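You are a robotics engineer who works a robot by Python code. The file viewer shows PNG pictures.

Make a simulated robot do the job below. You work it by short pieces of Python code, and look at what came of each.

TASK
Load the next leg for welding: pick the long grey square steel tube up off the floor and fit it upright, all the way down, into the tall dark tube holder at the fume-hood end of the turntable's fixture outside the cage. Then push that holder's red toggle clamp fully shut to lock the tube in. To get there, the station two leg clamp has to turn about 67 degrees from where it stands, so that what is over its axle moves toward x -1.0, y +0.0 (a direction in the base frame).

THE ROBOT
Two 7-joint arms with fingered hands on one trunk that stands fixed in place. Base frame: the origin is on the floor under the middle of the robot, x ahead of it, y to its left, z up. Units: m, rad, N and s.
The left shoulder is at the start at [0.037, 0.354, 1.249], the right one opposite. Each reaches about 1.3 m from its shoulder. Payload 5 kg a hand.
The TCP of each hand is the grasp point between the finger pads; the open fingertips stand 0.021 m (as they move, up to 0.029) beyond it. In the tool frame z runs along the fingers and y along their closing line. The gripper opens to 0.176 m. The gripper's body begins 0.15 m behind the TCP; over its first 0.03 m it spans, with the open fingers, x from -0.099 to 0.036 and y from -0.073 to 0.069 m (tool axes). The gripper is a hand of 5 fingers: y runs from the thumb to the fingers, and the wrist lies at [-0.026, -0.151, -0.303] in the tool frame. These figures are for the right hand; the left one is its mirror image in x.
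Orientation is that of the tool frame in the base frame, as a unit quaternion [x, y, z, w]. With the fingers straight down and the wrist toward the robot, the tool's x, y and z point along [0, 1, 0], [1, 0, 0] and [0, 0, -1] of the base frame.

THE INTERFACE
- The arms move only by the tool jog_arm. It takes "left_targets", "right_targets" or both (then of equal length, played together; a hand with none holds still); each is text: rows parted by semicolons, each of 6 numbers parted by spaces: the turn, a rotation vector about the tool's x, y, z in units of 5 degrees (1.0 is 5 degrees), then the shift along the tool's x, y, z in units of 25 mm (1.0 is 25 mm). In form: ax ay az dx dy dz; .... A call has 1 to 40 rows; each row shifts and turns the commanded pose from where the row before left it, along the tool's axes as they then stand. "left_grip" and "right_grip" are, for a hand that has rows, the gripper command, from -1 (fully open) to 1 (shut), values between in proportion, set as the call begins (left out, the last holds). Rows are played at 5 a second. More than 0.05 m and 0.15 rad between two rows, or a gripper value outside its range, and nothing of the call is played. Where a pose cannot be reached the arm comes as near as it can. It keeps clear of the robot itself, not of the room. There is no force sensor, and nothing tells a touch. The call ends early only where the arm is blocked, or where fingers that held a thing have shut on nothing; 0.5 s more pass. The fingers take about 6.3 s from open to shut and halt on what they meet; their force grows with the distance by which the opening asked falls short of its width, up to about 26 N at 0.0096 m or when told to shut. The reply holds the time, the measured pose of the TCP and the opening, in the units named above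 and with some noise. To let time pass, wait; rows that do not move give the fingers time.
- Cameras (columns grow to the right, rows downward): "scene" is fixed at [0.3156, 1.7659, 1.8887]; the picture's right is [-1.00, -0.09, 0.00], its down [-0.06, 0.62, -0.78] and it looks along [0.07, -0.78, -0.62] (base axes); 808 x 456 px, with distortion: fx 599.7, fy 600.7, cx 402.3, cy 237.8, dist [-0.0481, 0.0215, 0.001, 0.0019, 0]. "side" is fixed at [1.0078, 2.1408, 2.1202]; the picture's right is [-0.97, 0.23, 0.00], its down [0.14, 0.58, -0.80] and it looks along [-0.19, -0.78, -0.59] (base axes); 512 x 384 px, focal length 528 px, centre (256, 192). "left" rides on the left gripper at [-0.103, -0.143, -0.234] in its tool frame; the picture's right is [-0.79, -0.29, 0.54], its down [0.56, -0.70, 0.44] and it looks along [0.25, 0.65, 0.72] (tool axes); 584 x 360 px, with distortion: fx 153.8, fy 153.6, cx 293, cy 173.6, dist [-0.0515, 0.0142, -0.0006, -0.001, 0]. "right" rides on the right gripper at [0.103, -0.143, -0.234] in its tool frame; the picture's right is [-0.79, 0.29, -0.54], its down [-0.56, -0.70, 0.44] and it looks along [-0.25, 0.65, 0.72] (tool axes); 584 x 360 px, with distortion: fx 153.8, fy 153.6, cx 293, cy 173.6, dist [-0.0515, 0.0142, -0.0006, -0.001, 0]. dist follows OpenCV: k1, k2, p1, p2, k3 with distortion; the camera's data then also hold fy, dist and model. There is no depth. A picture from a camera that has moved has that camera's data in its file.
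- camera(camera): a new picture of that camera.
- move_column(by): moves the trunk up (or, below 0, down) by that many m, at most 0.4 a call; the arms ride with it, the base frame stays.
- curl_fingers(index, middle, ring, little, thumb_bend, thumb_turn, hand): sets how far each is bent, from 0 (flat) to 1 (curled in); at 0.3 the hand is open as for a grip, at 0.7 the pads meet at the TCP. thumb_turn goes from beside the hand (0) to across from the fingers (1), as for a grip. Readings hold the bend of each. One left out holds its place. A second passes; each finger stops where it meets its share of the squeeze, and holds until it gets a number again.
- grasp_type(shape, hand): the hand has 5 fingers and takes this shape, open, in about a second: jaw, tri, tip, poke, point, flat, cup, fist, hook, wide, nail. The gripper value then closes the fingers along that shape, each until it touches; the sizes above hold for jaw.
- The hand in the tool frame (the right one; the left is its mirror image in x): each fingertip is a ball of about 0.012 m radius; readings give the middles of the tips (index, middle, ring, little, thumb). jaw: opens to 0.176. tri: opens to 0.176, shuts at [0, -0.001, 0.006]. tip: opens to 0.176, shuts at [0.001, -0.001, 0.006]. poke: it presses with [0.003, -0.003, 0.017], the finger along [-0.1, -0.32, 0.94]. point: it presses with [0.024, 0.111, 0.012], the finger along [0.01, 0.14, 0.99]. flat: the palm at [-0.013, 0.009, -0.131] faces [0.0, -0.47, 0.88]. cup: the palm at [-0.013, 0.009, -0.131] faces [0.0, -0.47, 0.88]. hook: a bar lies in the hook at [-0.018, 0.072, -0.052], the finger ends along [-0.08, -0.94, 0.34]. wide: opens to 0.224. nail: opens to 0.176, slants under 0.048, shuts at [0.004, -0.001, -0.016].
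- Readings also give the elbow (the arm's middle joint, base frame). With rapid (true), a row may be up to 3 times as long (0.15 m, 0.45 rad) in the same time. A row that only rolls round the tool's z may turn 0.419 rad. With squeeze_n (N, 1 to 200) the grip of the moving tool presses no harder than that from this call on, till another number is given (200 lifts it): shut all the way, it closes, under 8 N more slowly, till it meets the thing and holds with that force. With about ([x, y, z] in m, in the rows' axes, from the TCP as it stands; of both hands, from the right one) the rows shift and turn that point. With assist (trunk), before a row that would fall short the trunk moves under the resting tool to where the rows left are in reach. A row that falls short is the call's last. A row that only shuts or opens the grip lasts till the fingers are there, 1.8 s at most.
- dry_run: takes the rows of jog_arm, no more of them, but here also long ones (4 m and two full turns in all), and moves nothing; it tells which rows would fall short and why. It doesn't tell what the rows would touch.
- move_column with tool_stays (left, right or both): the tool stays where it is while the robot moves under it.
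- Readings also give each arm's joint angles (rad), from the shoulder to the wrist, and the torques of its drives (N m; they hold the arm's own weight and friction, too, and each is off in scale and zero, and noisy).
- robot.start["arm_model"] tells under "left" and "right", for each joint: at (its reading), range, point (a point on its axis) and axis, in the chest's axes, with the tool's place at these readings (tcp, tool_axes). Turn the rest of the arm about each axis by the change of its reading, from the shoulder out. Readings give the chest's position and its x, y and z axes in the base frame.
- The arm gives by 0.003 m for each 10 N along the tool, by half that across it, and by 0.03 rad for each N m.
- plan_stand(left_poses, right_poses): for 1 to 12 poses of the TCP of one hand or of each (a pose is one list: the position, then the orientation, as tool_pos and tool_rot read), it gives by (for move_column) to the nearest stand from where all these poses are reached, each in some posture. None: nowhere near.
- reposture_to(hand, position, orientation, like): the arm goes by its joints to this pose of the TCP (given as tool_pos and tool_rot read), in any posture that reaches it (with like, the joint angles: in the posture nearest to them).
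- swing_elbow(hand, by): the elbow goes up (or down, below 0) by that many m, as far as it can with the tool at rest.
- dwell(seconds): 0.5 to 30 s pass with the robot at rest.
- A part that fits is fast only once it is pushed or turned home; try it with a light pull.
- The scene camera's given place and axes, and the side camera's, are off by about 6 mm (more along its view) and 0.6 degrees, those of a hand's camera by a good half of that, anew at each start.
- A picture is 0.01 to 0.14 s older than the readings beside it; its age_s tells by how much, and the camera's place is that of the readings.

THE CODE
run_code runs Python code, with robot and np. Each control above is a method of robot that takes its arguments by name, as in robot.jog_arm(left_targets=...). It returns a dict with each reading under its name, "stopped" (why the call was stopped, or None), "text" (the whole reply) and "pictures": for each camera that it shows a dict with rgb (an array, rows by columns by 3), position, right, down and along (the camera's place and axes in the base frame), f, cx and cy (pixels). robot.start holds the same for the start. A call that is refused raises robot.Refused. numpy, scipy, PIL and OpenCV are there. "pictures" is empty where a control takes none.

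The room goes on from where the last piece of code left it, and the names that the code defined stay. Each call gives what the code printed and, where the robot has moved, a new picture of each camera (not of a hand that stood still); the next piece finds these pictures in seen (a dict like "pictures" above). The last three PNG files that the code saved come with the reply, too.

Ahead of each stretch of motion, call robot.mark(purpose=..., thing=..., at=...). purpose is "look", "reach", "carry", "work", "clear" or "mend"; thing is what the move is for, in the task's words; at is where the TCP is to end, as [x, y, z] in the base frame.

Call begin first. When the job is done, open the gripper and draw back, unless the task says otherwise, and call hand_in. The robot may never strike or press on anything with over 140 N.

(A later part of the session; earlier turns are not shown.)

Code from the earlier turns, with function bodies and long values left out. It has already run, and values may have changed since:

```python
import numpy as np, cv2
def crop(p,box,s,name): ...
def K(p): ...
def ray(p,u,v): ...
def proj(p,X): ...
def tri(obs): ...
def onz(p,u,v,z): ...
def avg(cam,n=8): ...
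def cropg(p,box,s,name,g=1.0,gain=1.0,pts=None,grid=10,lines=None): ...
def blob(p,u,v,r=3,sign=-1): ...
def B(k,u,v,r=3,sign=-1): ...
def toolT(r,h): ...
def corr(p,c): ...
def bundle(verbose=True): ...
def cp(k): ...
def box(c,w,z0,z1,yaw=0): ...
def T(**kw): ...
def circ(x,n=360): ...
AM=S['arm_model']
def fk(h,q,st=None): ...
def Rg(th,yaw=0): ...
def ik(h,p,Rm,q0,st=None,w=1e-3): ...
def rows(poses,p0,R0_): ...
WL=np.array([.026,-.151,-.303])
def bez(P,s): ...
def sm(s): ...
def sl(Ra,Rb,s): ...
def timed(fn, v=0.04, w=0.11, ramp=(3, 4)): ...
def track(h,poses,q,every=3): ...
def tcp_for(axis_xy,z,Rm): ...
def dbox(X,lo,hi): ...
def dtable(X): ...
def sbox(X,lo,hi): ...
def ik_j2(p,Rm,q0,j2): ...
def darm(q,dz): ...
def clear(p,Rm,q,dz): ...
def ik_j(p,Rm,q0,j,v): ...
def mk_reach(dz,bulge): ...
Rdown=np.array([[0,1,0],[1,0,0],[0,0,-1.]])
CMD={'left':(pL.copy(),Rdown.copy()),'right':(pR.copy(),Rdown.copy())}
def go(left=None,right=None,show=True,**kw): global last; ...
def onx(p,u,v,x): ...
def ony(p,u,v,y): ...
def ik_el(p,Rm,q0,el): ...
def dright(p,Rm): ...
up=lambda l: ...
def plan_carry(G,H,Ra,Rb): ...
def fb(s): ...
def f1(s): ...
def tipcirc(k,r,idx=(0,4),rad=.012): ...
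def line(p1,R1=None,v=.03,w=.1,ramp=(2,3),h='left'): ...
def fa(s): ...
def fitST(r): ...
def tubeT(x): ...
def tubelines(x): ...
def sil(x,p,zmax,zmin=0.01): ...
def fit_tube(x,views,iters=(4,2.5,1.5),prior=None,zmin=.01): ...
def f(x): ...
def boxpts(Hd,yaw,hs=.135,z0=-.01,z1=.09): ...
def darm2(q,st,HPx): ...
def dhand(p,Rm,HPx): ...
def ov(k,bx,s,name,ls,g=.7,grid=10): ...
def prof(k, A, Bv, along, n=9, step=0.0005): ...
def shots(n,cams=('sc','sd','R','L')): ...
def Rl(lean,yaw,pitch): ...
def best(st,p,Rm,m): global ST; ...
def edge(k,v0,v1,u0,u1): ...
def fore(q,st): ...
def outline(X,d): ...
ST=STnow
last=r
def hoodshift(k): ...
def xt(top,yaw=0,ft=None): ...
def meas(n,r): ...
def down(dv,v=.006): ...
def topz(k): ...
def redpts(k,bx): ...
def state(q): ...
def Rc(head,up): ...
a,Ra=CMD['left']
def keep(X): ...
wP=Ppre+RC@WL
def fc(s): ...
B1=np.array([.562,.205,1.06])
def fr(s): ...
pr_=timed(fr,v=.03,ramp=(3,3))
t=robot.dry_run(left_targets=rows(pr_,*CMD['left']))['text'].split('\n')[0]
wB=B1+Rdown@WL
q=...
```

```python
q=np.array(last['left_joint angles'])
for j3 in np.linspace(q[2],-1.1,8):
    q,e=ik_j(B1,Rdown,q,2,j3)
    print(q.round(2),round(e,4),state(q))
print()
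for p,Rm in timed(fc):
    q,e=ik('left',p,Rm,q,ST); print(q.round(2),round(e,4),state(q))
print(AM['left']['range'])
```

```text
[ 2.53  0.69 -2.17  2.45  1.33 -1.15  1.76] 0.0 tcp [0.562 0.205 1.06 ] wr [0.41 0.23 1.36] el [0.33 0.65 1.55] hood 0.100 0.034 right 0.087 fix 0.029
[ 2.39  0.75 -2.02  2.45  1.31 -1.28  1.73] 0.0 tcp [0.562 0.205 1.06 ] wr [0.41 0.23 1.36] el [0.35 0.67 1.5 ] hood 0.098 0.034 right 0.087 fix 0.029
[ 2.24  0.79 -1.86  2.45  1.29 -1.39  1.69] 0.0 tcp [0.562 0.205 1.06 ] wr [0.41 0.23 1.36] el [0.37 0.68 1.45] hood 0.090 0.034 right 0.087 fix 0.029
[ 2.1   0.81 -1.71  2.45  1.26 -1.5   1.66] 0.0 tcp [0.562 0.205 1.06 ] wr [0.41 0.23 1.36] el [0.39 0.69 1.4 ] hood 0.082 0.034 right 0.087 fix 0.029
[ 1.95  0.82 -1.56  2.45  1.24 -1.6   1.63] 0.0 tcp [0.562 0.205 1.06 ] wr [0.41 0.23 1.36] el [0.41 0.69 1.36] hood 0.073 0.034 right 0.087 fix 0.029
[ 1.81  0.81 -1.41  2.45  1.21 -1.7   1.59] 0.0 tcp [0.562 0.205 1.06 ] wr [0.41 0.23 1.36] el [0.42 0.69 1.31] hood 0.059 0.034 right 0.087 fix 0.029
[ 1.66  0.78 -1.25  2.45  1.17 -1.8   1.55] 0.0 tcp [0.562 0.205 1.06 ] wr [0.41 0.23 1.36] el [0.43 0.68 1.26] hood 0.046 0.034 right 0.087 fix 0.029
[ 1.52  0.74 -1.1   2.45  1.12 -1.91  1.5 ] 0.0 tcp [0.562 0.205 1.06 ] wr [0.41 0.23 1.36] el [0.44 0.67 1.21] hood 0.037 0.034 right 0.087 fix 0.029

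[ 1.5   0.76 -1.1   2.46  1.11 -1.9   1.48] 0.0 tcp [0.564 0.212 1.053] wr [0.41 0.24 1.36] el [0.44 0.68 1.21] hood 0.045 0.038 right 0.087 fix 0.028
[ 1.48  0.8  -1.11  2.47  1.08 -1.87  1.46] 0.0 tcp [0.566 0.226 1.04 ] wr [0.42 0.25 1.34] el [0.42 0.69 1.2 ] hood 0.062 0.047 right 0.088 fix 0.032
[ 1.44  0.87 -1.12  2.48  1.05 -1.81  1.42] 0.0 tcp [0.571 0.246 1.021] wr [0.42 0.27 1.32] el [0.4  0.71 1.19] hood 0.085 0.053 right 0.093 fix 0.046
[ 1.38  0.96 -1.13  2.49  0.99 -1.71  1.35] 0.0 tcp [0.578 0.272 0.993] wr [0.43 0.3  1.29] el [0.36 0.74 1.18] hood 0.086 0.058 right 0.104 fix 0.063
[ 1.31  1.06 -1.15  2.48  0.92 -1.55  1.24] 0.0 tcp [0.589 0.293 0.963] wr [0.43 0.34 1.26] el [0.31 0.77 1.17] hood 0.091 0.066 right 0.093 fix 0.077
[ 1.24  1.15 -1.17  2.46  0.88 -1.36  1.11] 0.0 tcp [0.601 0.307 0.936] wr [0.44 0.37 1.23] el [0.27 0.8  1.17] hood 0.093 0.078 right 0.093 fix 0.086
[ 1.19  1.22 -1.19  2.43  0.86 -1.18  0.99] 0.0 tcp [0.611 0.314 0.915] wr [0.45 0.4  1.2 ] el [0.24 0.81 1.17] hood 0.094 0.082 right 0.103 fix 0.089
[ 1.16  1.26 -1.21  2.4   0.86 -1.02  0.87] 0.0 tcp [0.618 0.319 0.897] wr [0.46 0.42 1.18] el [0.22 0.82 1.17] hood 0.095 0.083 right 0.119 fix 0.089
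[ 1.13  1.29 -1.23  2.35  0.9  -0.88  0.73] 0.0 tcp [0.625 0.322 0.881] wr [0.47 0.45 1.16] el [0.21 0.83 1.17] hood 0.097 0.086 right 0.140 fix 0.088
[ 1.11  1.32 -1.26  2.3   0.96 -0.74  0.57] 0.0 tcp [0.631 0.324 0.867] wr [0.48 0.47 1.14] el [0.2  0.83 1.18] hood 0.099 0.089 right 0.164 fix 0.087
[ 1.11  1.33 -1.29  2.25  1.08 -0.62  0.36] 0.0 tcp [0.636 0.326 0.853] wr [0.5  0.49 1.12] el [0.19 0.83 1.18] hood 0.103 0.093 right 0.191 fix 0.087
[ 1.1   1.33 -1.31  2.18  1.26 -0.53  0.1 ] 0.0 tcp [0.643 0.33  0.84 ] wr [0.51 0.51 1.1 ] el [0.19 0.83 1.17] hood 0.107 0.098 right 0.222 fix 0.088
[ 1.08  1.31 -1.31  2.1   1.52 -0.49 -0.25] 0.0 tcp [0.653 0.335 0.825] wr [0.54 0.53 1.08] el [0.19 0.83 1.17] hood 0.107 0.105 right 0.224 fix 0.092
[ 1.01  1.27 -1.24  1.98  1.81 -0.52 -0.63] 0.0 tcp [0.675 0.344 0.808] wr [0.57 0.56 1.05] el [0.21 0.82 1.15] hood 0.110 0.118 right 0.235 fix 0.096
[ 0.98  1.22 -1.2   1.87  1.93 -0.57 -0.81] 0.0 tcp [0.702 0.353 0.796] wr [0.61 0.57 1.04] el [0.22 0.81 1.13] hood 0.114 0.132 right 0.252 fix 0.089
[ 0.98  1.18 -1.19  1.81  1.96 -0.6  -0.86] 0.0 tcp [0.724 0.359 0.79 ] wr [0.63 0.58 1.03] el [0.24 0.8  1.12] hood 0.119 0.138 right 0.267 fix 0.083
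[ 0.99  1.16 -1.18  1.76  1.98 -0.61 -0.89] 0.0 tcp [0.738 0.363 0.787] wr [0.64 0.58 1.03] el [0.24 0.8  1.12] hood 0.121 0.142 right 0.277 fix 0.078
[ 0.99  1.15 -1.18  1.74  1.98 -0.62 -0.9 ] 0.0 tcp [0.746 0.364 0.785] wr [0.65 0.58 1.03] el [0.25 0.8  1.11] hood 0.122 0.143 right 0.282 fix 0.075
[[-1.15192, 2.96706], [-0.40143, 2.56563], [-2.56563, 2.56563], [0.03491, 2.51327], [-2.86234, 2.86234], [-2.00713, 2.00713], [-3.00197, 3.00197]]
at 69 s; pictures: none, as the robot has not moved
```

```python
for j3 in [-2.17,-1.86,-1.7,-1.56,-1.41,-1.25]:
    q=np.array(last['left_joint angles'])
    for v in np.linspace(q[2],j3,5): q,e=ik_j(B1,Rdown,q,2,v)
    print('J3',j3,'elbow',fk('left',q,ST)[2][3].round(3)); cl=[keep(fore(q,ST)).min()];qs=[q]
    for p,Rm in timed(fc):
        q,e=ik('left',p,Rm,q,ST); cl.append(keep(fore(q,ST)).min());qs.append(q)
    qs=np.array(qs);print('  ',np.round(cl,3)); print('  ',q.round(2),state(q),'maxstep',np.abs(np.diff(qs,axis=0)).max(0).round(2),'min|J6|',np.abs(qs[:,5]).min().round(2))
```

```text
J3 -2.17 elbow [0.328 0.647 1.547]
   [0.1   0.1   0.101 0.098 0.095 0.091 0.087 0.084 0.081 0.079 0.077 0.076
 0.075 0.083 0.093 0.096 0.095 0.094 0.093]
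   [ 1.5   1.16 -1.83  1.74  2.37 -0.44 -1.14] tcp [0.746 0.364 0.785] wr [0.65 0.58 1.03] el [0.28 0.8  1.2 ] hood 0.093 0.143 right 0.282 fix 0.075 maxstep [0.29 0.08 0.31 0.12 0.68 0.13 0.81] min|J6| 0.19
J3 -1.86 elbow [0.373 0.684 1.447]
   [0.089 0.094 0.094 0.093 0.091 0.09  0.089 0.089 0.089 0.088 0.087 0.085
 0.079 0.084 0.093 0.096 0.096 0.094 0.094]
   [ 1.49  1.16 -1.82  1.74  2.36 -0.45 -1.14] tcp [0.746 0.364 0.785] wr [0.65 0.58 1.03] el [0.28 0.8  1.2 ] hood 0.094 0.143 right 0.282 fix 0.075 maxstep [0.28 0.09 0.29 0.12 0.56 0.17 0.68] min|J6| 0.22
J3 -1.7 elbow [0.391 0.692 1.399]
   [0.081 0.086 0.092 0.09  0.09  0.089 0.09  0.091 0.092 0.092 0.092 0.091
 0.088 0.089 0.096 0.1   0.1   0.099 0.098]
   [ 1.42  1.17 -1.72  1.74  2.29 -0.47 -1.09] tcp [0.746 0.364 0.785] wr [0.65 0.58 1.03] el [0.28 0.8  1.19] hood 0.098 0.143 right 0.282 fix 0.075 maxstep [0.21 0.09 0.21 0.12 0.42 0.15 0.53] min|J6| 0.29
J3 -1.56 elbow [0.405 0.693 1.357]
   [0.074 0.079 0.089 0.089 0.089 0.089 0.091 0.092 0.093 0.094 0.095 0.095
 0.093 0.094 0.099 0.103 0.104 0.104 0.103]
   [ 1.34  1.17 -1.63  1.74  2.22 -0.49 -1.04] tcp [0.746 0.364 0.785] wr [0.65 0.58 1.03] el [0.27 0.8  1.18] hood 0.103 0.143 right 0.282 fix 0.075 maxstep [0.16 0.09 0.16 0.12 0.39 0.16 0.49] min|J6| 0.34
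J3 -1.41 elbow [0.419 0.691 1.312]
   [0.059 0.065 0.077 0.087 0.088 0.089 0.092 0.092 0.094 0.096 0.098 0.098
 0.098 0.098 0.102 0.106 0.108 0.109 0.109]
   [ 1.24  1.17 -1.5   1.74  2.15 -0.53 -0.99] tcp [0.746 0.364 0.785] wr [0.65 0.58 1.03] el [0.26 0.8  1.16] hood 0.109 0.143 right 0.282 fix 0.075 maxstep [0.12 0.09 0.11 0.12 0.36 0.17 0.46] min|J6| 0.39
J3 -1.25 elbow [0.432 0.682 1.262]
   [0.045 0.052 0.066 0.086 0.087 0.09  0.092 0.093 0.094 0.096 0.099 0.102
 0.102 0.102 0.106 0.11  0.114 0.115 0.115]
   [ 1.12  1.16 -1.35  1.74  2.07 -0.57 -0.94] tcp [0.746 0.364 0.785] wr [0.65 0.58 1.03] el [0.26 0.8  1.14] hood 0.115 0.143 right 0.282 fix 0.075 maxstep [0.09 0.1  0.08 0.12 0.32 0.18 0.42] min|J6| 0.44
at 69 s; pictures: none, as the robot has not moved
```

```python
Ppre=fc(1)[0]
robot.mark(purpose='reach',thing='red toggle clamp',at=[float(v) for v in Ppre.round(3)])
last=robot.swing_elbow(hand='left',by=-.2)
print('\n'.join(l for l in last['text'].split('\n') if not l.startswith('right')))
q=np.array(last['left_joint angles']);print(state(q))
ps=timed(fc)
for p,Rm in ps:
    q,e=ik('left',p,Rm,q,ST); print(q.round(2),round(e,4),state(q))
print(robot.dry_run(left_targets=rows(ps,*CMD['left']))['text'])
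shots(25,('sc',));print(hoodshift('sc25'))
```

```text
t: 71.8
left_tool_pos: [0.563, 0.2055, 1.0558]
left_tool_rot: [0.708, 0.706, 0.001, 0.001]
left_grip_width: 0.0011
left_shape: tip
left_bend: [0.7, 0.97, 0.99, 1.0, 0.69, 1.0]
left_fingertips: [[-0.0027, 0.0096, 0.0071], [0.015, -0.0062, -0.093], [0.0435, -0.0096, -0.107], [0.0641, -0.0116, -0.1169], [0.0006, -0.0129, 0.0044]]
left_joint angles: [1.943, 0.82, -1.562, 2.457, 1.222, -1.599, 1.63]
left_joint torques: [45.38, -0.12, 23.93, -10.73, -5.48, -0.4, -0.03]
left_elbow: [0.3879, 0.6956, 1.361]
trunk travel left (down, up): [-0.408, 0.393]
chest position: [0.0343, -0.0007, 1.2497]
chest axes: [[0.9968, 0.0, -0.0801], [0.0, 1.0, 0.0001], [0.0801, -0.0001, 0.9968]]
tcp [0.563 0.206 1.055] wr [0.41 0.23 1.36] el [0.41 0.69 1.35] hood 0.073 0.037 right 0.084 fix 0.027
[ 1.94  0.84 -1.56  2.46  1.22 -1.59  1.62] 0.0 tcp [0.564 0.212 1.053] wr [0.41 0.24 1.36] el [0.4  0.7  1.35] hood 0.078 0.038 right 0.087 fix 0.028
[ 1.92  0.87 -1.58  2.47  1.19 -1.57  1.6 ] 0.0 tcp [0.566 0.226 1.04 ] wr [0.42 0.25 1.34] el [0.39 0.71 1.34] hood 0.089 0.047 right 0.088 fix 0.032
[ 1.89  0.93 -1.61  2.48  1.14 -1.54  1.56] 0.0 tcp [0.571 0.246 1.021] wr [0.42 0.27 1.32] el [0.37 0.73 1.32] hood 0.089 0.053 right 0.093 fix 0.046
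[ 1.85  1.01 -1.65  2.49  1.06 -1.47  1.49] 0.0 tcp [0.578 0.272 0.993] wr [0.43 0.3  1.29] el [0.35 0.76 1.3 ] hood 0.089 0.058 right 0.104 fix 0.063
[ 1.79  1.1  -1.69  2.48  0.97 -1.35  1.38] 0.0 tcp [0.589 0.293 0.963] wr [0.43 0.34 1.26] el [0.31 0.78 1.28] hood 0.089 0.066 right 0.093 fix 0.077
[ 1.74  1.18 -1.73  2.46  0.89 -1.2   1.25] 0.0 tcp [0.601 0.307 0.936] wr [0.44 0.37 1.23] el [0.28 0.8  1.26] hood 0.091 0.078 right 0.093 fix 0.086
[ 1.71  1.23 -1.76  2.43  0.85 -1.05  1.13] 0.0 tcp [0.611 0.314 0.915] wr [0.45 0.4  1.2 ] el [0.25 0.81 1.25] hood 0.092 0.082 right 0.103 fix 0.089
[ 1.68  1.27 -1.78  2.4   0.84 -0.9   1.  ] 0.0 tcp [0.618 0.319 0.897] wr [0.46 0.42 1.18] el [0.23 0.82 1.24] hood 0.093 0.083 right 0.119 fix 0.089
[ 1.66  1.3  -1.81  2.35  0.86 -0.76  0.86] 0.0 tcp [0.625 0.322 0.881] wr [0.47 0.45 1.16] el [0.22 0.83 1.24] hood 0.095 0.086 right 0.140 fix 0.088
[ 1.65  1.32 -1.84  2.3   0.91 -0.63  0.7 ] 0.0 tcp [0.631 0.324 0.867] wr [0.48 0.47 1.14] el [0.21 0.83 1.24] hood 0.095 0.089 right 0.164 fix 0.087
[ 1.65  1.33 -1.89  2.25  1.03 -0.5   0.49] 0.0 tcp [0.636 0.326 0.853] wr [0.5  0.49 1.12] el [0.21 0.83 1.24] hood 0.095 0.093 right 0.191 fix 0.087
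[ 1.66  1.32 -1.93  2.18  1.23 -0.39  0.2 ] 0.0 tcp [0.643 0.33  0.84 ] wr [0.51 0.51 1.1 ] el [0.21 0.83 1.24] hood 0.093 0.098 right 0.222 fix 0.088
[ 1.61  1.31 -1.91  2.1   1.58 -0.34 -0.24] 0.0 tcp [0.653 0.335 0.825] wr [0.54 0.53 1.08] el [0.22 0.83 1.23] hood 0.094 0.105 right 0.224 fix 0.092
[ 1.45  1.28 -1.76  1.98  1.98 -0.38 -0.73] 0.0 tcp [0.675 0.344 0.808] wr [0.57 0.56 1.05] el [0.23 0.82 1.2 ] hood 0.099 0.118 right 0.235 fix 0.096
[ 1.37  1.24 -1.67  1.87  2.14 -0.44 -0.94] 0.0 tcp [0.702 0.353 0.796] wr [0.61 0.57 1.04] el [0.24 0.81 1.19] hood 0.103 0.132 right 0.252 fix 0.089
[ 1.35  1.21 -1.64  1.81  2.19 -0.47 -1.  ] 0.0 tcp [0.724 0.359 0.79 ] wr [0.63 0.58 1.03] el [0.26 0.81 1.18] hood 0.104 0.138 right 0.267 fix 0.083
[ 1.34  1.18 -1.63  1.76  2.21 -0.49 -1.03] 0.0 tcp [0.738 0.363 0.787] wr [0.64 0.58 1.03] el [0.27 0.8  1.18] hood 0.104 0.142 right 0.277 fix 0.078
[ 1.34  1.17 -1.62  1.74  2.22 -0.49 -1.04] 0.0 tcp [0.746 0.364 0.785] wr [0.65 0.58 1.03] el [0.27 0.8  1.17] hood 0.103 0.143 right 0.282 fix 0.075
every row is in reach
left fingertips at the last pose, as now bent (base frame): [[0.751, 0.353, 0.78], [0.743, 0.402, 0.871], [0.764, 0.423, 0.882], [0.779, 0.438, 0.892], [0.743, 0.375, 0.776]]
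(-14.0, 2.875)
at 72 s; pictures: scene, side
```

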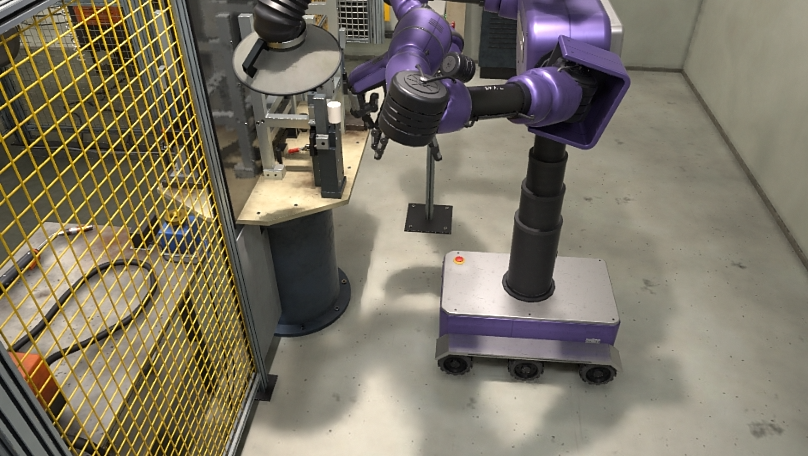

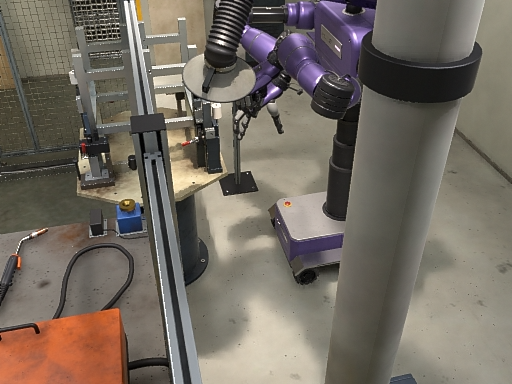

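```python
ps=timed(fc,v=.035,w=.09)
print(len(ps))
r=go(left=ps)
q=np.array(last['left_joint angles']);print(state(q))
shots(26);print(hoodshift('sc26'))
```

```text
21
left err mm [ 0.4  0.2 -1.3] deg [-0.28  0.21 -0.12]
stopped None
t: 76.5
left_tool_pos: [0.7461, 0.3642, 0.784]
left_tool_rot: [0.954, 0.255, 0.038, 0.153]
left_grip_width: 0.0011
left_shape: tip
left_bend: [0.7, 0.97, 0.99, 1.0, 0.69, 1.0]
left_fingertips: [[-0.0027, 0.0096, 0.0071], [0.015, -0.0062, -0.093], [0.0435, -0.0096, -0.107], [0.0641, -0.0116, -0.1169], [0.0006, -0.0129, 0.0044]]
left_joint angles: [1.368, 1.169, -1.667, 1.735, 2.265, -0.485, -1.073]
left_joint torques: [51.45, 10.92, 32.71, 5.34, 2.78, 3.08, 0.03]
left_elbow: [0.2564, 0.7979, 1.1845]
left joints allow a turn about the tool's z of: [2.618, -0.175]
trunk travel left (down, up): [-0.408, 0.393]
chest position: [0.0345, -0.0003, 1.2496]
chest axes: [[0.9968, -0.0001, -0.0803], [0.0001, 1.0, -0.0003], [0.0803, 0.0003, 0.9968]]
tcp [0.746 0.365 0.783] wr [0.65 0.58 1.02] el [0.27 0.8  1.18] hood 0.103 0.146 right 0.284 fix 0.076
(-14.0, 2.875)
at 77 s; pictures: scene, left, side
```

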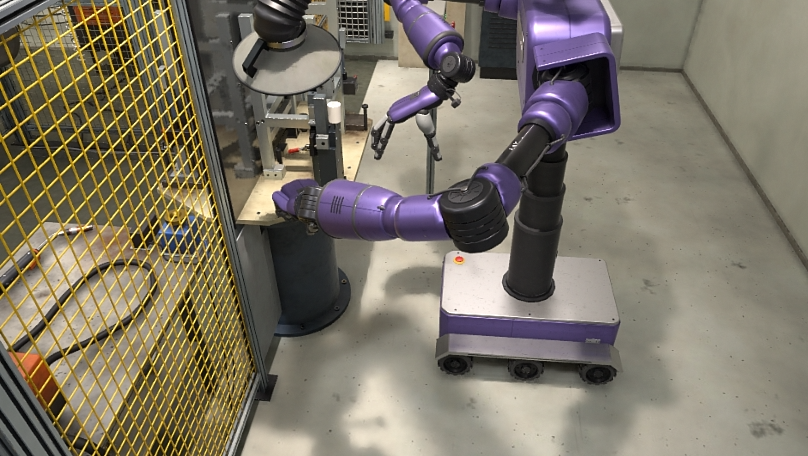

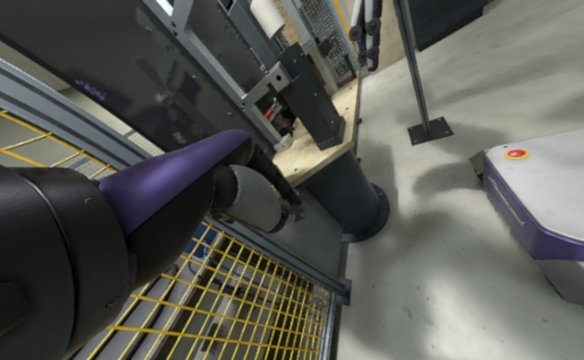

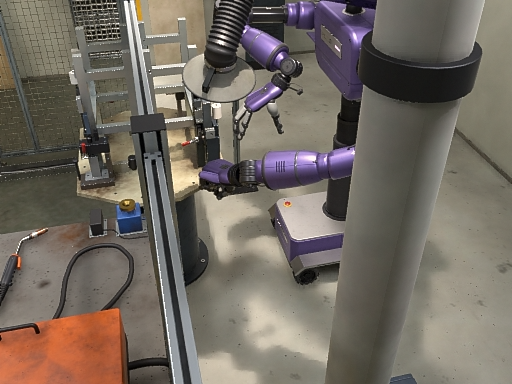

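```python
last=robot.curl_fingers(index=0.0,thumb_bend=1.0,hand='left')
print('\n'.join(l for l in last['text'].split('\n') if not l.startswith('right')))
p,Rm=toolT(last,'left');print((p+np.array(last['left_fingertips'])@Rm.T).round(4))
shots(27)
cropg(cp('L27'),(220,20,380,180),6,'a.png',g=.7)
cropg(cp('sc27'),(240,90,390,240),6,'b.png')
cropg(cp('R27'),(150,40,450,300),3,'c.png')
```

```text
t: 78.5
left_tool_pos: [0.7484, 0.3654, 0.7838]
left_tool_rot: [0.954, 0.256, 0.042, 0.152]
left_grip_width: 0.0257
left_shape: fingers
left_bend: [0.47, 0.97, 0.99, 1.0, 0.83, 1.0]
left_fingertips: [[-0.0114, 0.0552, 0.0128], [0.0149, -0.0051, -0.0922], [0.0435, -0.0096, -0.107], [0.0641, -0.0116, -0.1169], [-0.0104, 0.0343, -0.021]]
left_joint angles: [1.368, 1.169, -1.667, 1.737, 2.26, -0.478, -1.072]
left_joint torques: [51.09, 10.15, 33.43, 4.96, 2.56, 3.36, 0.17]
left_elbow: [0.2564, 0.7979, 1.1845]
trunk travel left (down, up): [-0.408, 0.393]
chest position: [0.0346, -0.0005, 1.2496]
chest axes: [[0.9968, -0.0001, -0.0804], [0.0001, 1.0, -0.0001], [0.0804, 0.0001, 0.9968]]
[[0.7668 0.3108 0.7888]
 [0.7443 0.4018 0.8699]
 [0.7646 0.4238 0.8826]
 [0.7799 0.4384 0.8914]
 [0.7524 0.3376 0.8144]]
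at 79 s; pictures: scene, left, side, a.png, b.png, c.png
```

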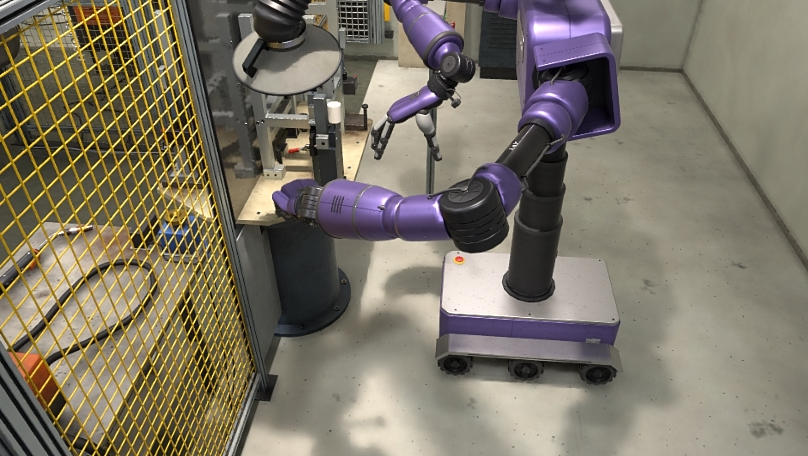

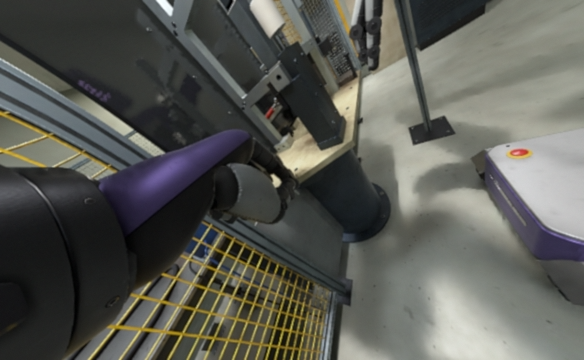

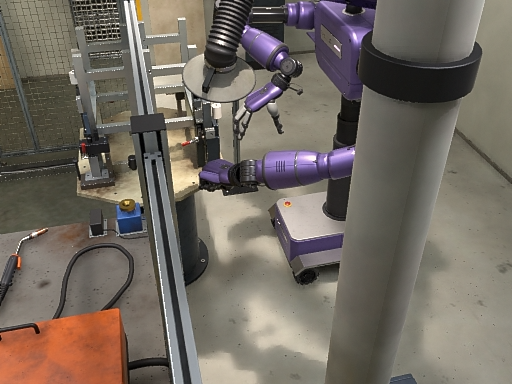

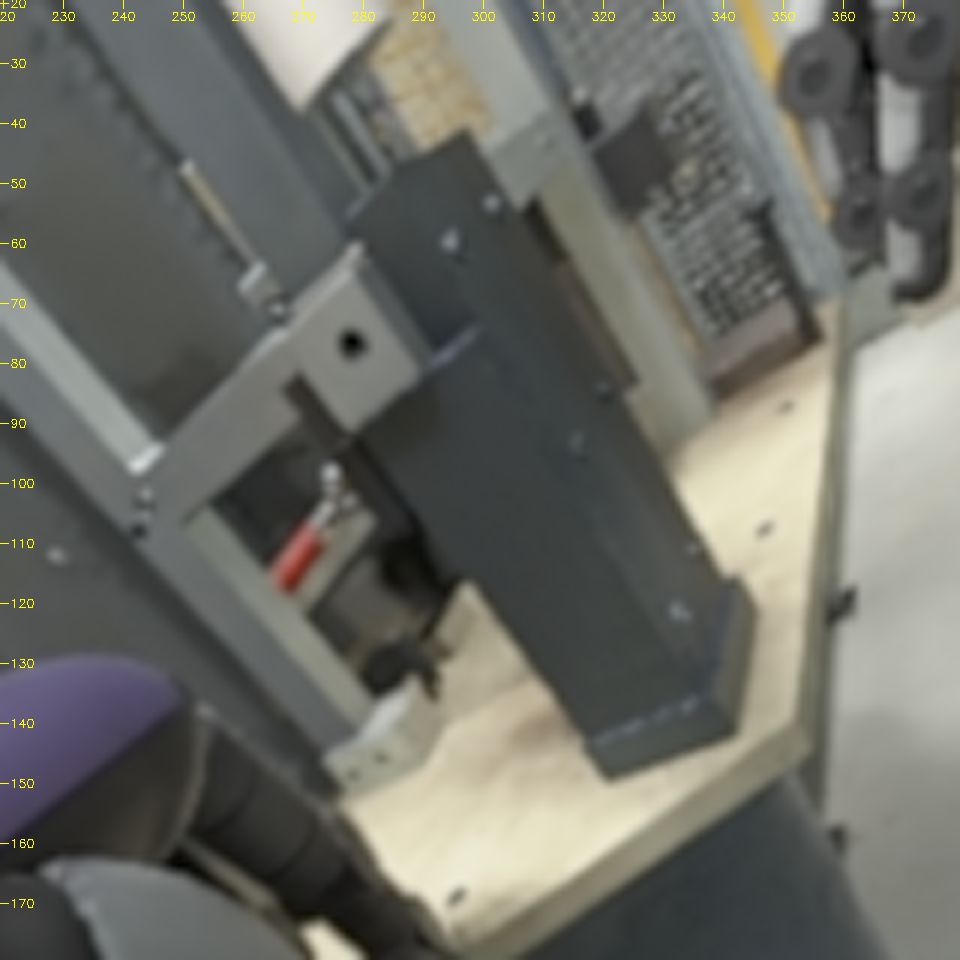

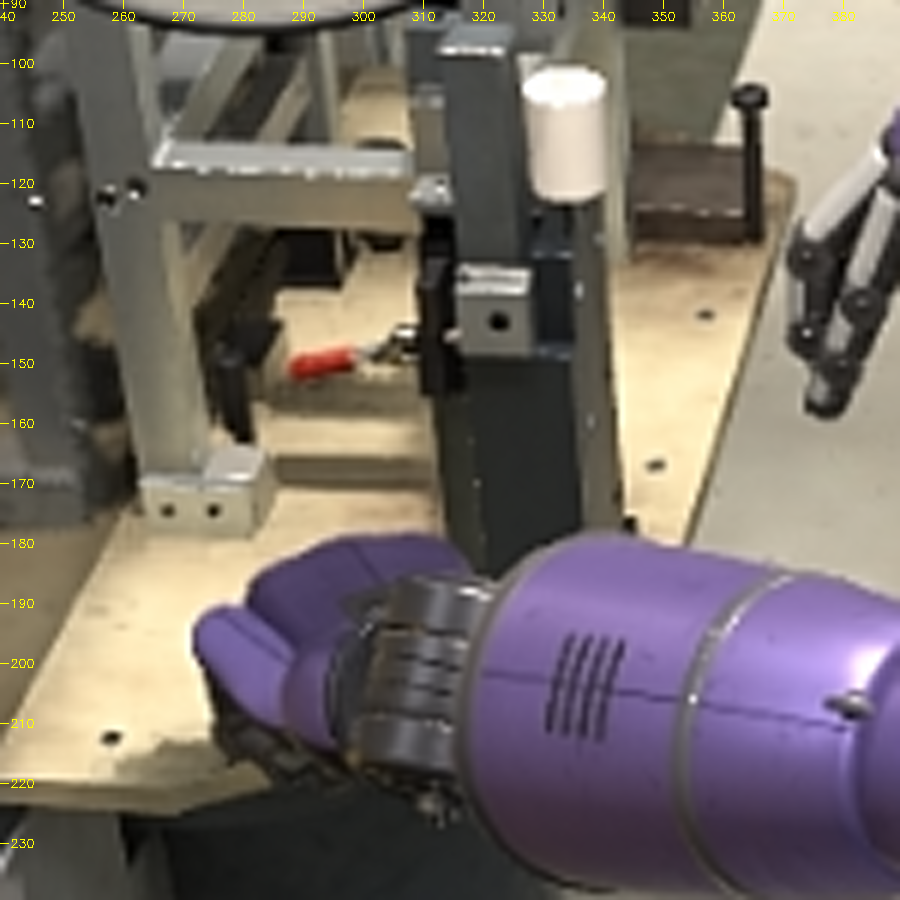

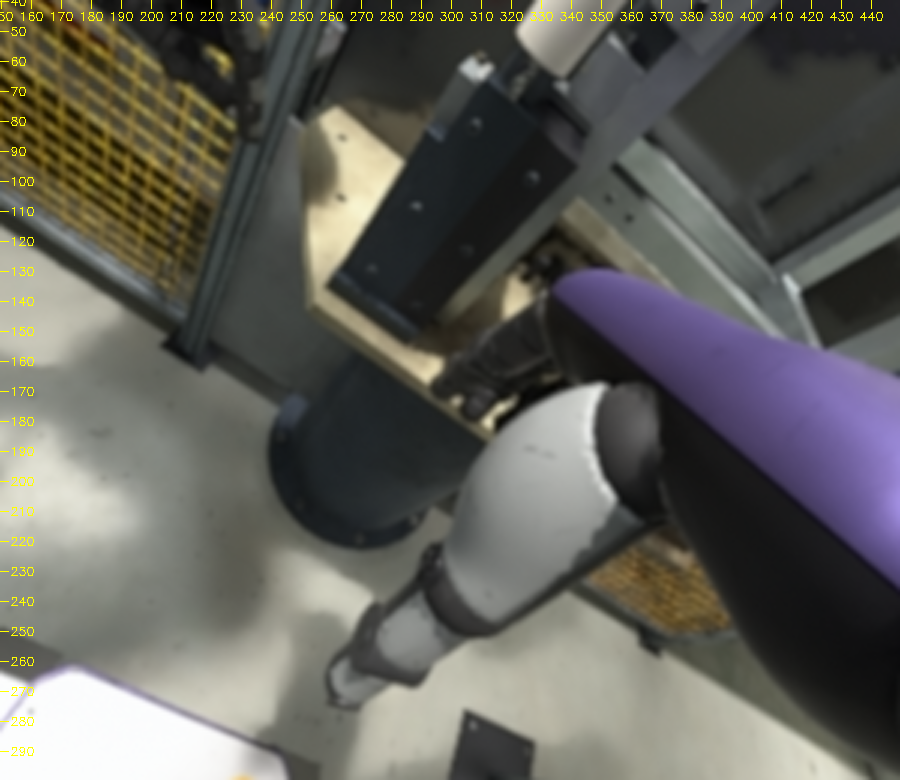

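```python
r=robot.camera(camera='left');print(r['text'][:1500]); print(last['stopped'])
```

```text
taken
None
at 79 s; pictures: none, as the robot has not moved
```

```python
print(robot.dry_run(left_targets='0 0 0 0 0 0')['text']); print(r.keys())
cropg(cp('L27'),(190,110,350,250),6,'a.png',g=.6)
cropg(cp('R27'),(150,0,290,110),7,'c.png',g=.6)
```

```text
every row is in reach
left fingertips at the last pose, as now bent (base frame): [[0.767, 0.311, 0.788], [0.744, 0.402, 0.871], [0.764, 0.423, 0.881], [0.779, 0.438, 0.891], [0.751, 0.337, 0.814]]
dict_keys(['stopped', 'text', 'taken', 'pictures'])
at 79 s; pictures: scene, side, a.png, c.png
```

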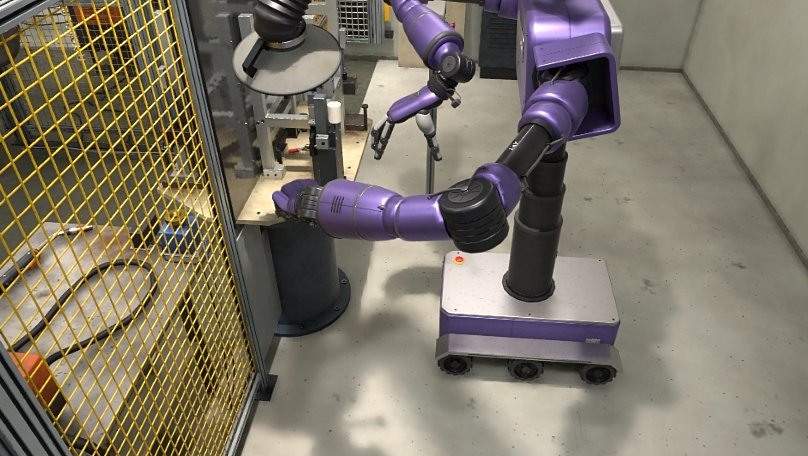

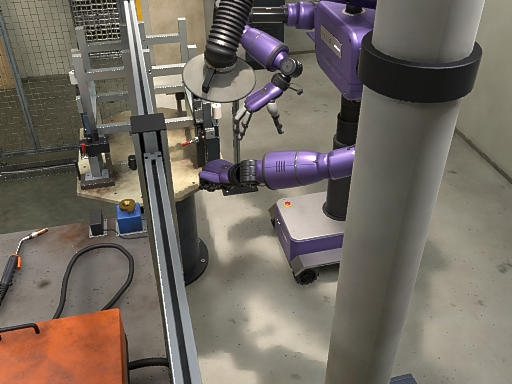

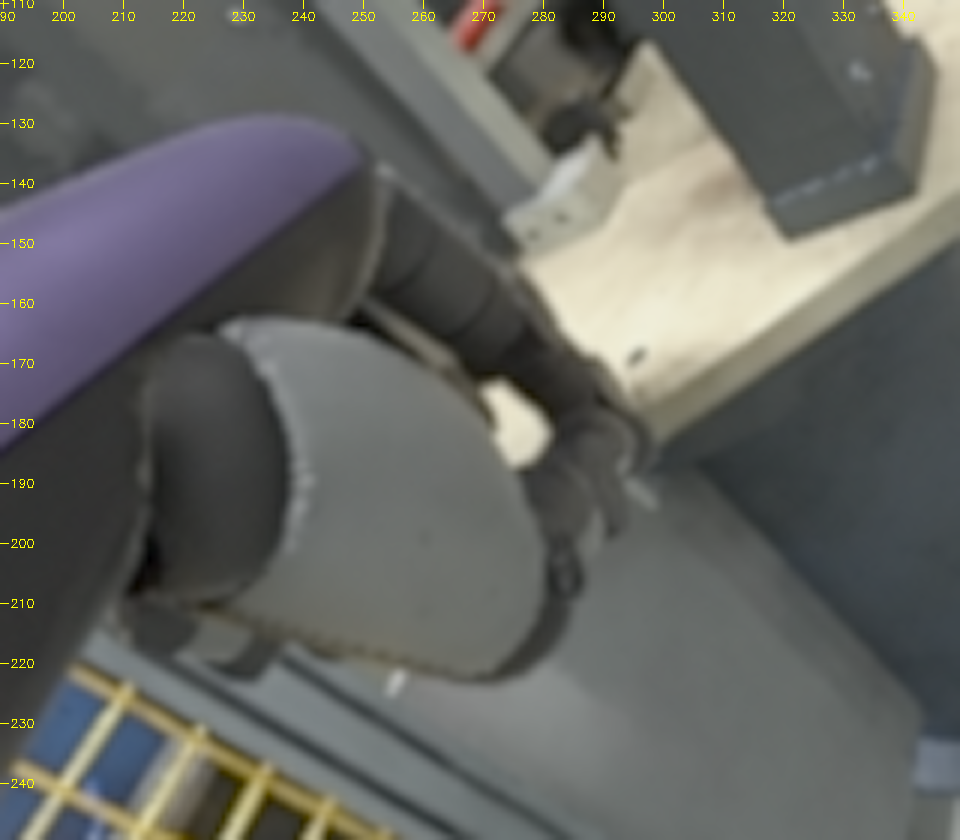

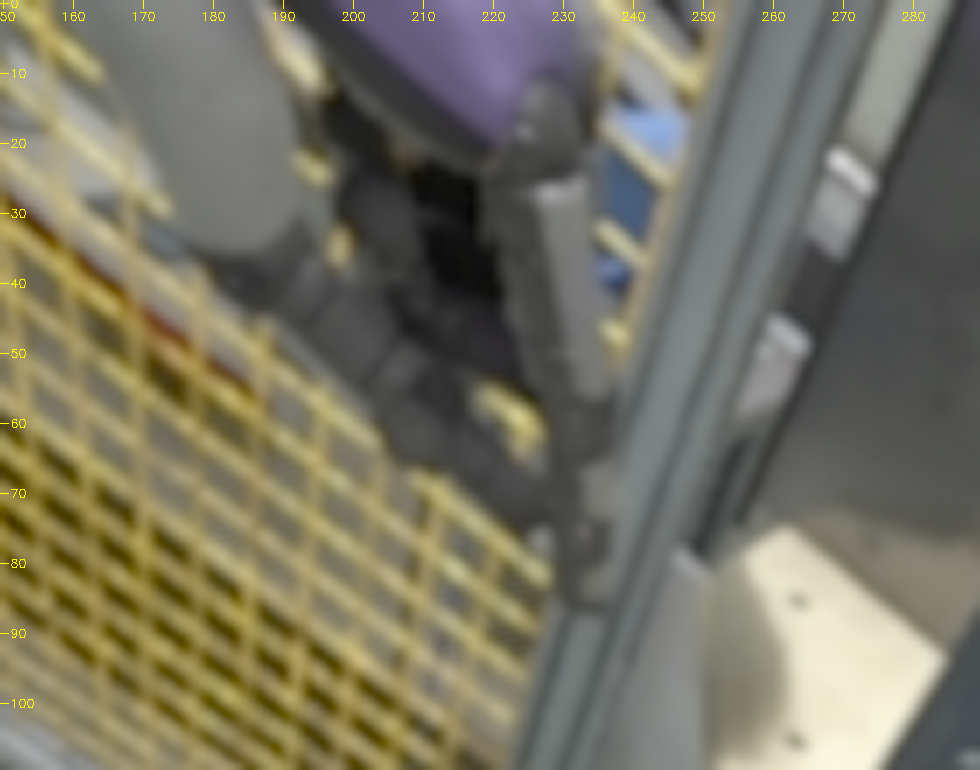

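```python
last=robot.curl_fingers(index=0.0,thumb_bend=0.82,hand='left')
print('\n'.join(l for l in last['text'].split('\n') if not l.startswith('right')))
p,Rm=toolT(last,'left');print((p+np.array(last['left_fingertips'])@Rm.T).round(4))
shots(28)
cropg(cp('L28'),(200,60,360,220),6,'a.png',g=.7)
cropg(cp('sc28'),(240,90,390,240),6,'b.png')
cropg(cp('R28'),(150,0,330,130),5,'c.png',g=.6)
```

```text
t: 79.5
left_tool_pos: [0.7482, 0.3653, 0.7839]
left_tool_rot: [0.954, 0.256, 0.042, 0.152]
left_grip_width: 0.0367
left_shape: fingers
left_bend: [0.41, 0.97, 0.99, 1.0, 0.86, 0.99]
left_fingertips: [[-0.0127, 0.0661, 0.0126], [0.0146, -0.0061, -0.093], [0.0435, -0.0096, -0.107], [0.0641, -0.0116, -0.1169], [-0.0049, 0.0243, -0.0151]]
left_joint angles: [1.368, 1.171, -1.669, 1.738, 2.26, -0.478, -1.072]
left_joint torques: [50.17, 9.69, 32.72, 4.43, 2.75, 3.2, 0.07]
left_elbow: [0.2578, 0.7995, 1.1844]
trunk travel left (down, up): [-0.408, 0.393]
chest position: [0.0345, -0.0005, 1.2496]
chest axes: [[0.9968, -0.0001, -0.0803], [0.0001, 1.0, -0.0001], [0.0803, 0.0001, 0.9968]]
[[0.7706 0.3012 0.7925]
 [0.7433 0.4026 0.8704]
 [0.7644 0.4237 0.8827]
 [0.7797 0.4383 0.8915]
 [0.7531 0.3469 0.8058]]
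at 80 s; pictures: scene, left, side, a.png, b.png, c.png
```

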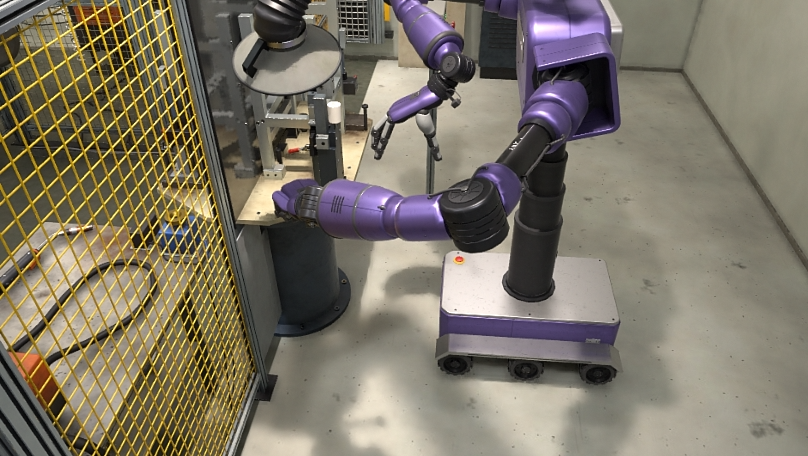

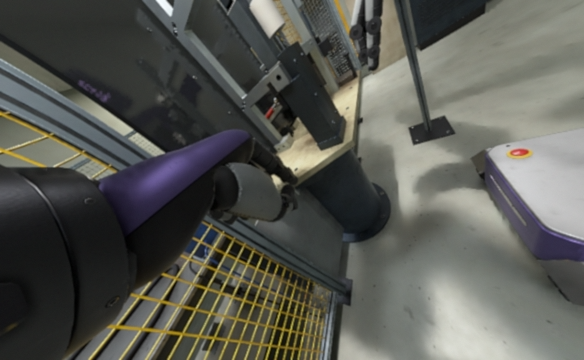

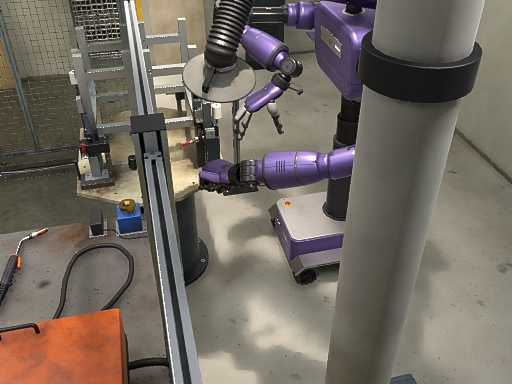

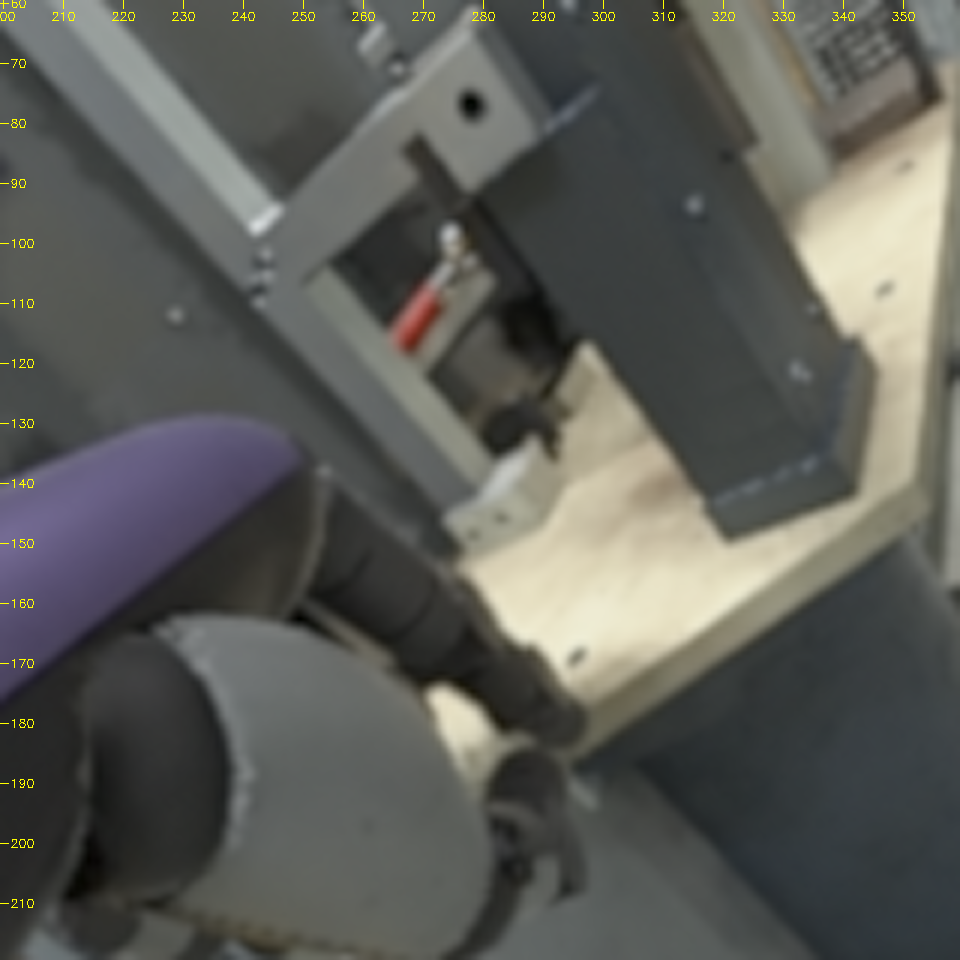

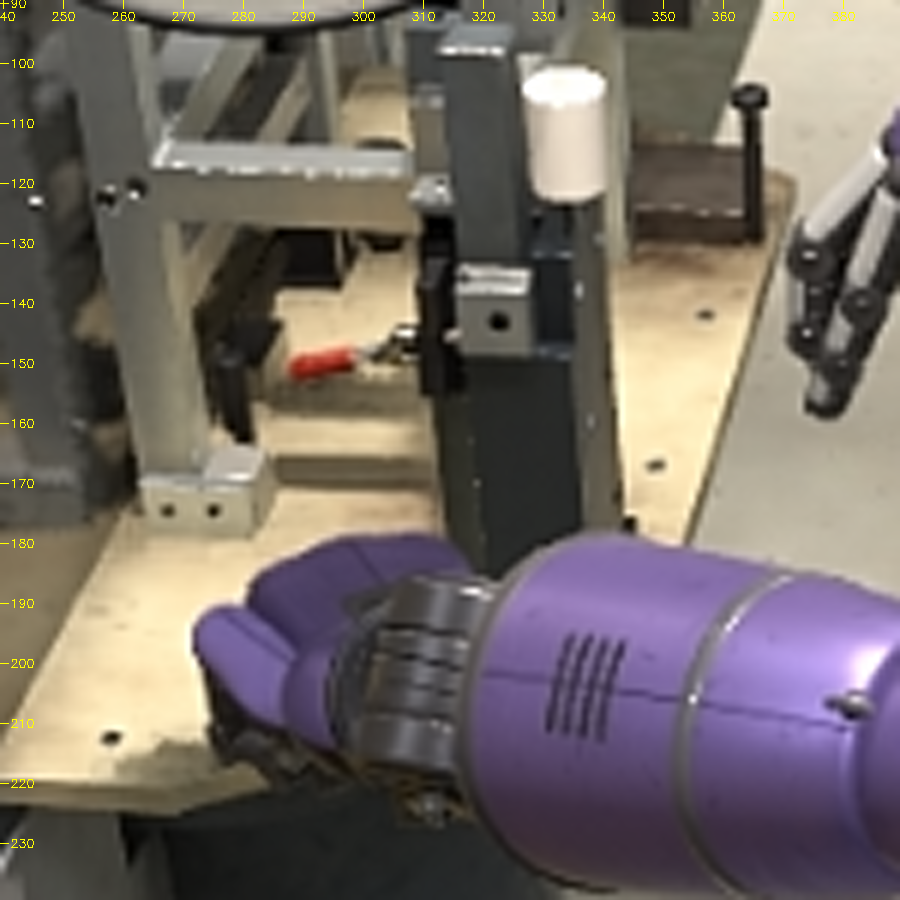

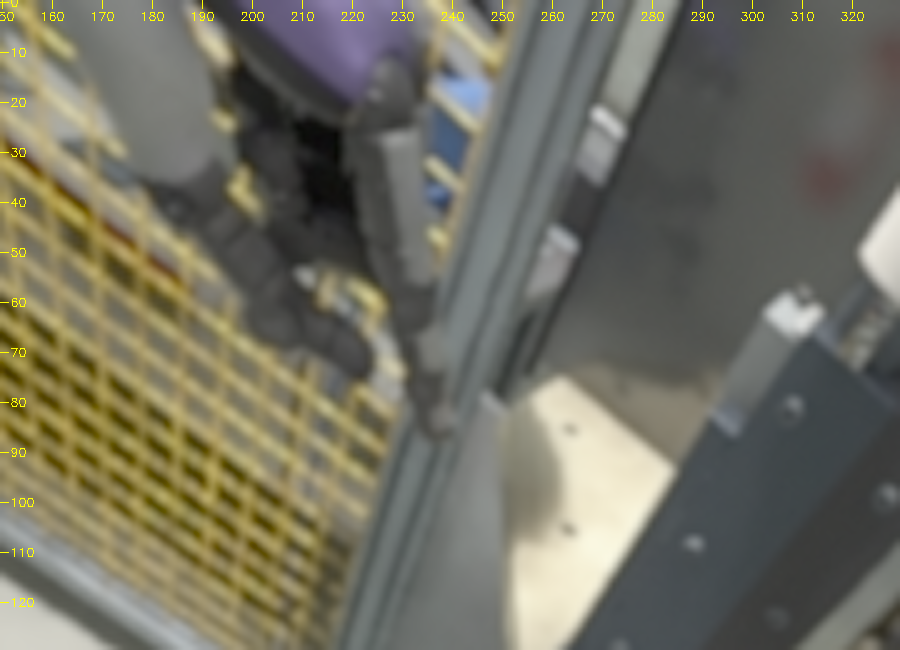

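```python
last=robot.dwell(seconds=2)
print('\n'.join(l for l in last['text'].split('\n') if not l.startswith('right')))
p,Rm=toolT(last,'left');print((p+np.array(last['left_fingertips'])@Rm.T).round(4))
```

```text
t: 81.5
left_tool_pos: [0.7482, 0.3653, 0.7838]
left_tool_rot: [0.954, 0.256, 0.042, 0.152]
left_grip_width: 0.0385
left_shape: fingers
left_bend: [0.41, 0.97, 0.99, 1.0, 0.86, 0.99]
left_fingertips: [[-0.0121, 0.0671, 0.013], [0.0146, -0.0061, -0.093], [0.0435, -0.0096, -0.107], [0.0637, -0.0121, -0.1176], [-0.0046, 0.0206, -0.0124]]
left_joint angles: [1.368, 1.169, -1.669, 1.738, 2.26, -0.478, -1.072]
left_joint torques: [50.8, 10.5, 33.34, 4.64, 2.72, 3.22, -0.05]
left_elbow: [0.2578, 0.7995, 1.1844]
trunk travel left (down, up): [-0.408, 0.393]
chest position: [0.0346, -0.0005, 1.2496]
chest axes: [[0.9968, -0.0001, -0.0803], [0.0001, 1.0, -0.0001], [0.0803, 0.0001, 0.9968]]
[[0.7717 0.3005 0.7923]
 [0.7433 0.4026 0.8703]
 [0.7644 0.4237 0.8826]
 [0.779  0.4387 0.8919]
 [0.7521 0.3494 0.802 ]]
at 82 s; pictures: scene, side
```

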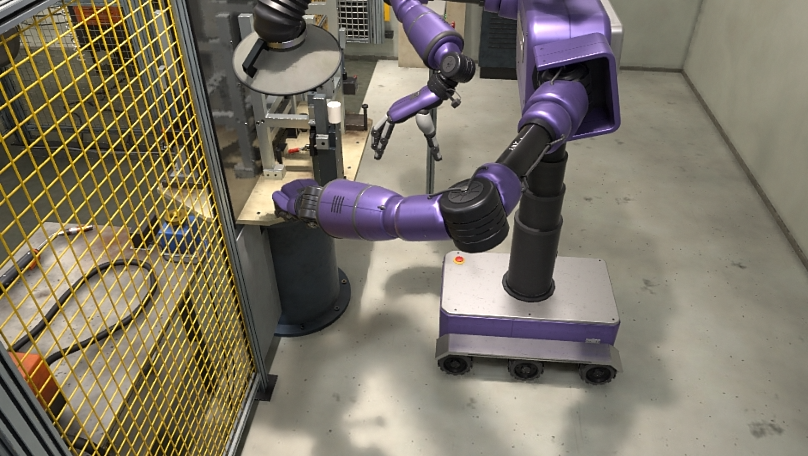

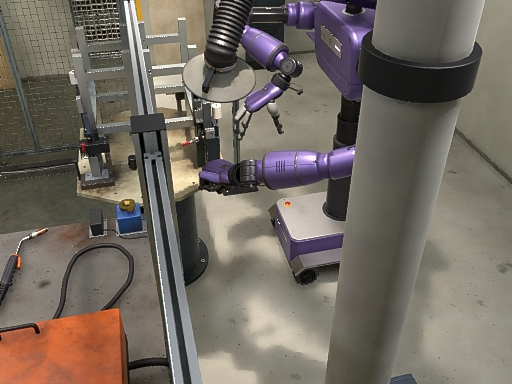

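```python
P2=CMD['left'][0]+[.025,-.018,0]
robot.mark(purpose='reach',thing='red toggle clamp',at=[float(v) for v in P2.round(3)])
r=go(left=line(P2,v=.02,ramp=(1,1)),squeeze_n=200,show=False)
last=robot.curl_fingers(index=0.0,hand='left')
print('\n'.join(l for l in last['text'].split('\n') if not l.startswith('right')))
p,Rm=toolT(last,'left');print((p+np.array(last['left_fingertips'])@Rm.T).round(4))
```

```text
left err mm [ 1.9 -0.3 -1.6] deg [-0.11  0.03  0.03]
stopped None
t: 83.9
left_tool_pos: [0.7725, 0.3458, 0.7836]
left_tool_rot: [0.954, 0.256, 0.042, 0.152]
left_grip_width: 0.0609
left_shape: fingers
left_bend: [0.33, 0.97, 0.99, 1.0, 0.85, 0.97]
left_fingertips: [[-0.0137, 0.0953, 0.0078], [0.0146, -0.0061, -0.093], [0.0435, -0.0096, -0.107], [0.0637, -0.0121, -0.1176], [-0.0082, 0.0229, -0.0139]]
left_joint angles: [1.374, 1.112, -1.662, 1.691, 2.243, -0.48, -1.04]
left_joint torques: [53.48, 9.57, 33.47, 4.69, 2.7, 3.43, 0.08]
left_elbow: [0.282, 0.7851, 1.1827]
trunk travel left (down, up): [-0.408, 0.393]
chest position: [0.0346, -0.0005, 1.2496]
chest axes: [[0.9968, 0.0, -0.0803], [0.0, 1.0, -0.0001], [0.0803, 0.0001, 0.9968]]
[[0.8072 0.2584 0.8058]
 [0.7676 0.3831 0.8701]
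 [0.7887 0.4042 0.8824]
 [0.8033 0.4192 0.8917]
 [0.7741 0.3266 0.8039]]
at 84 s; pictures: scene, left, side
```

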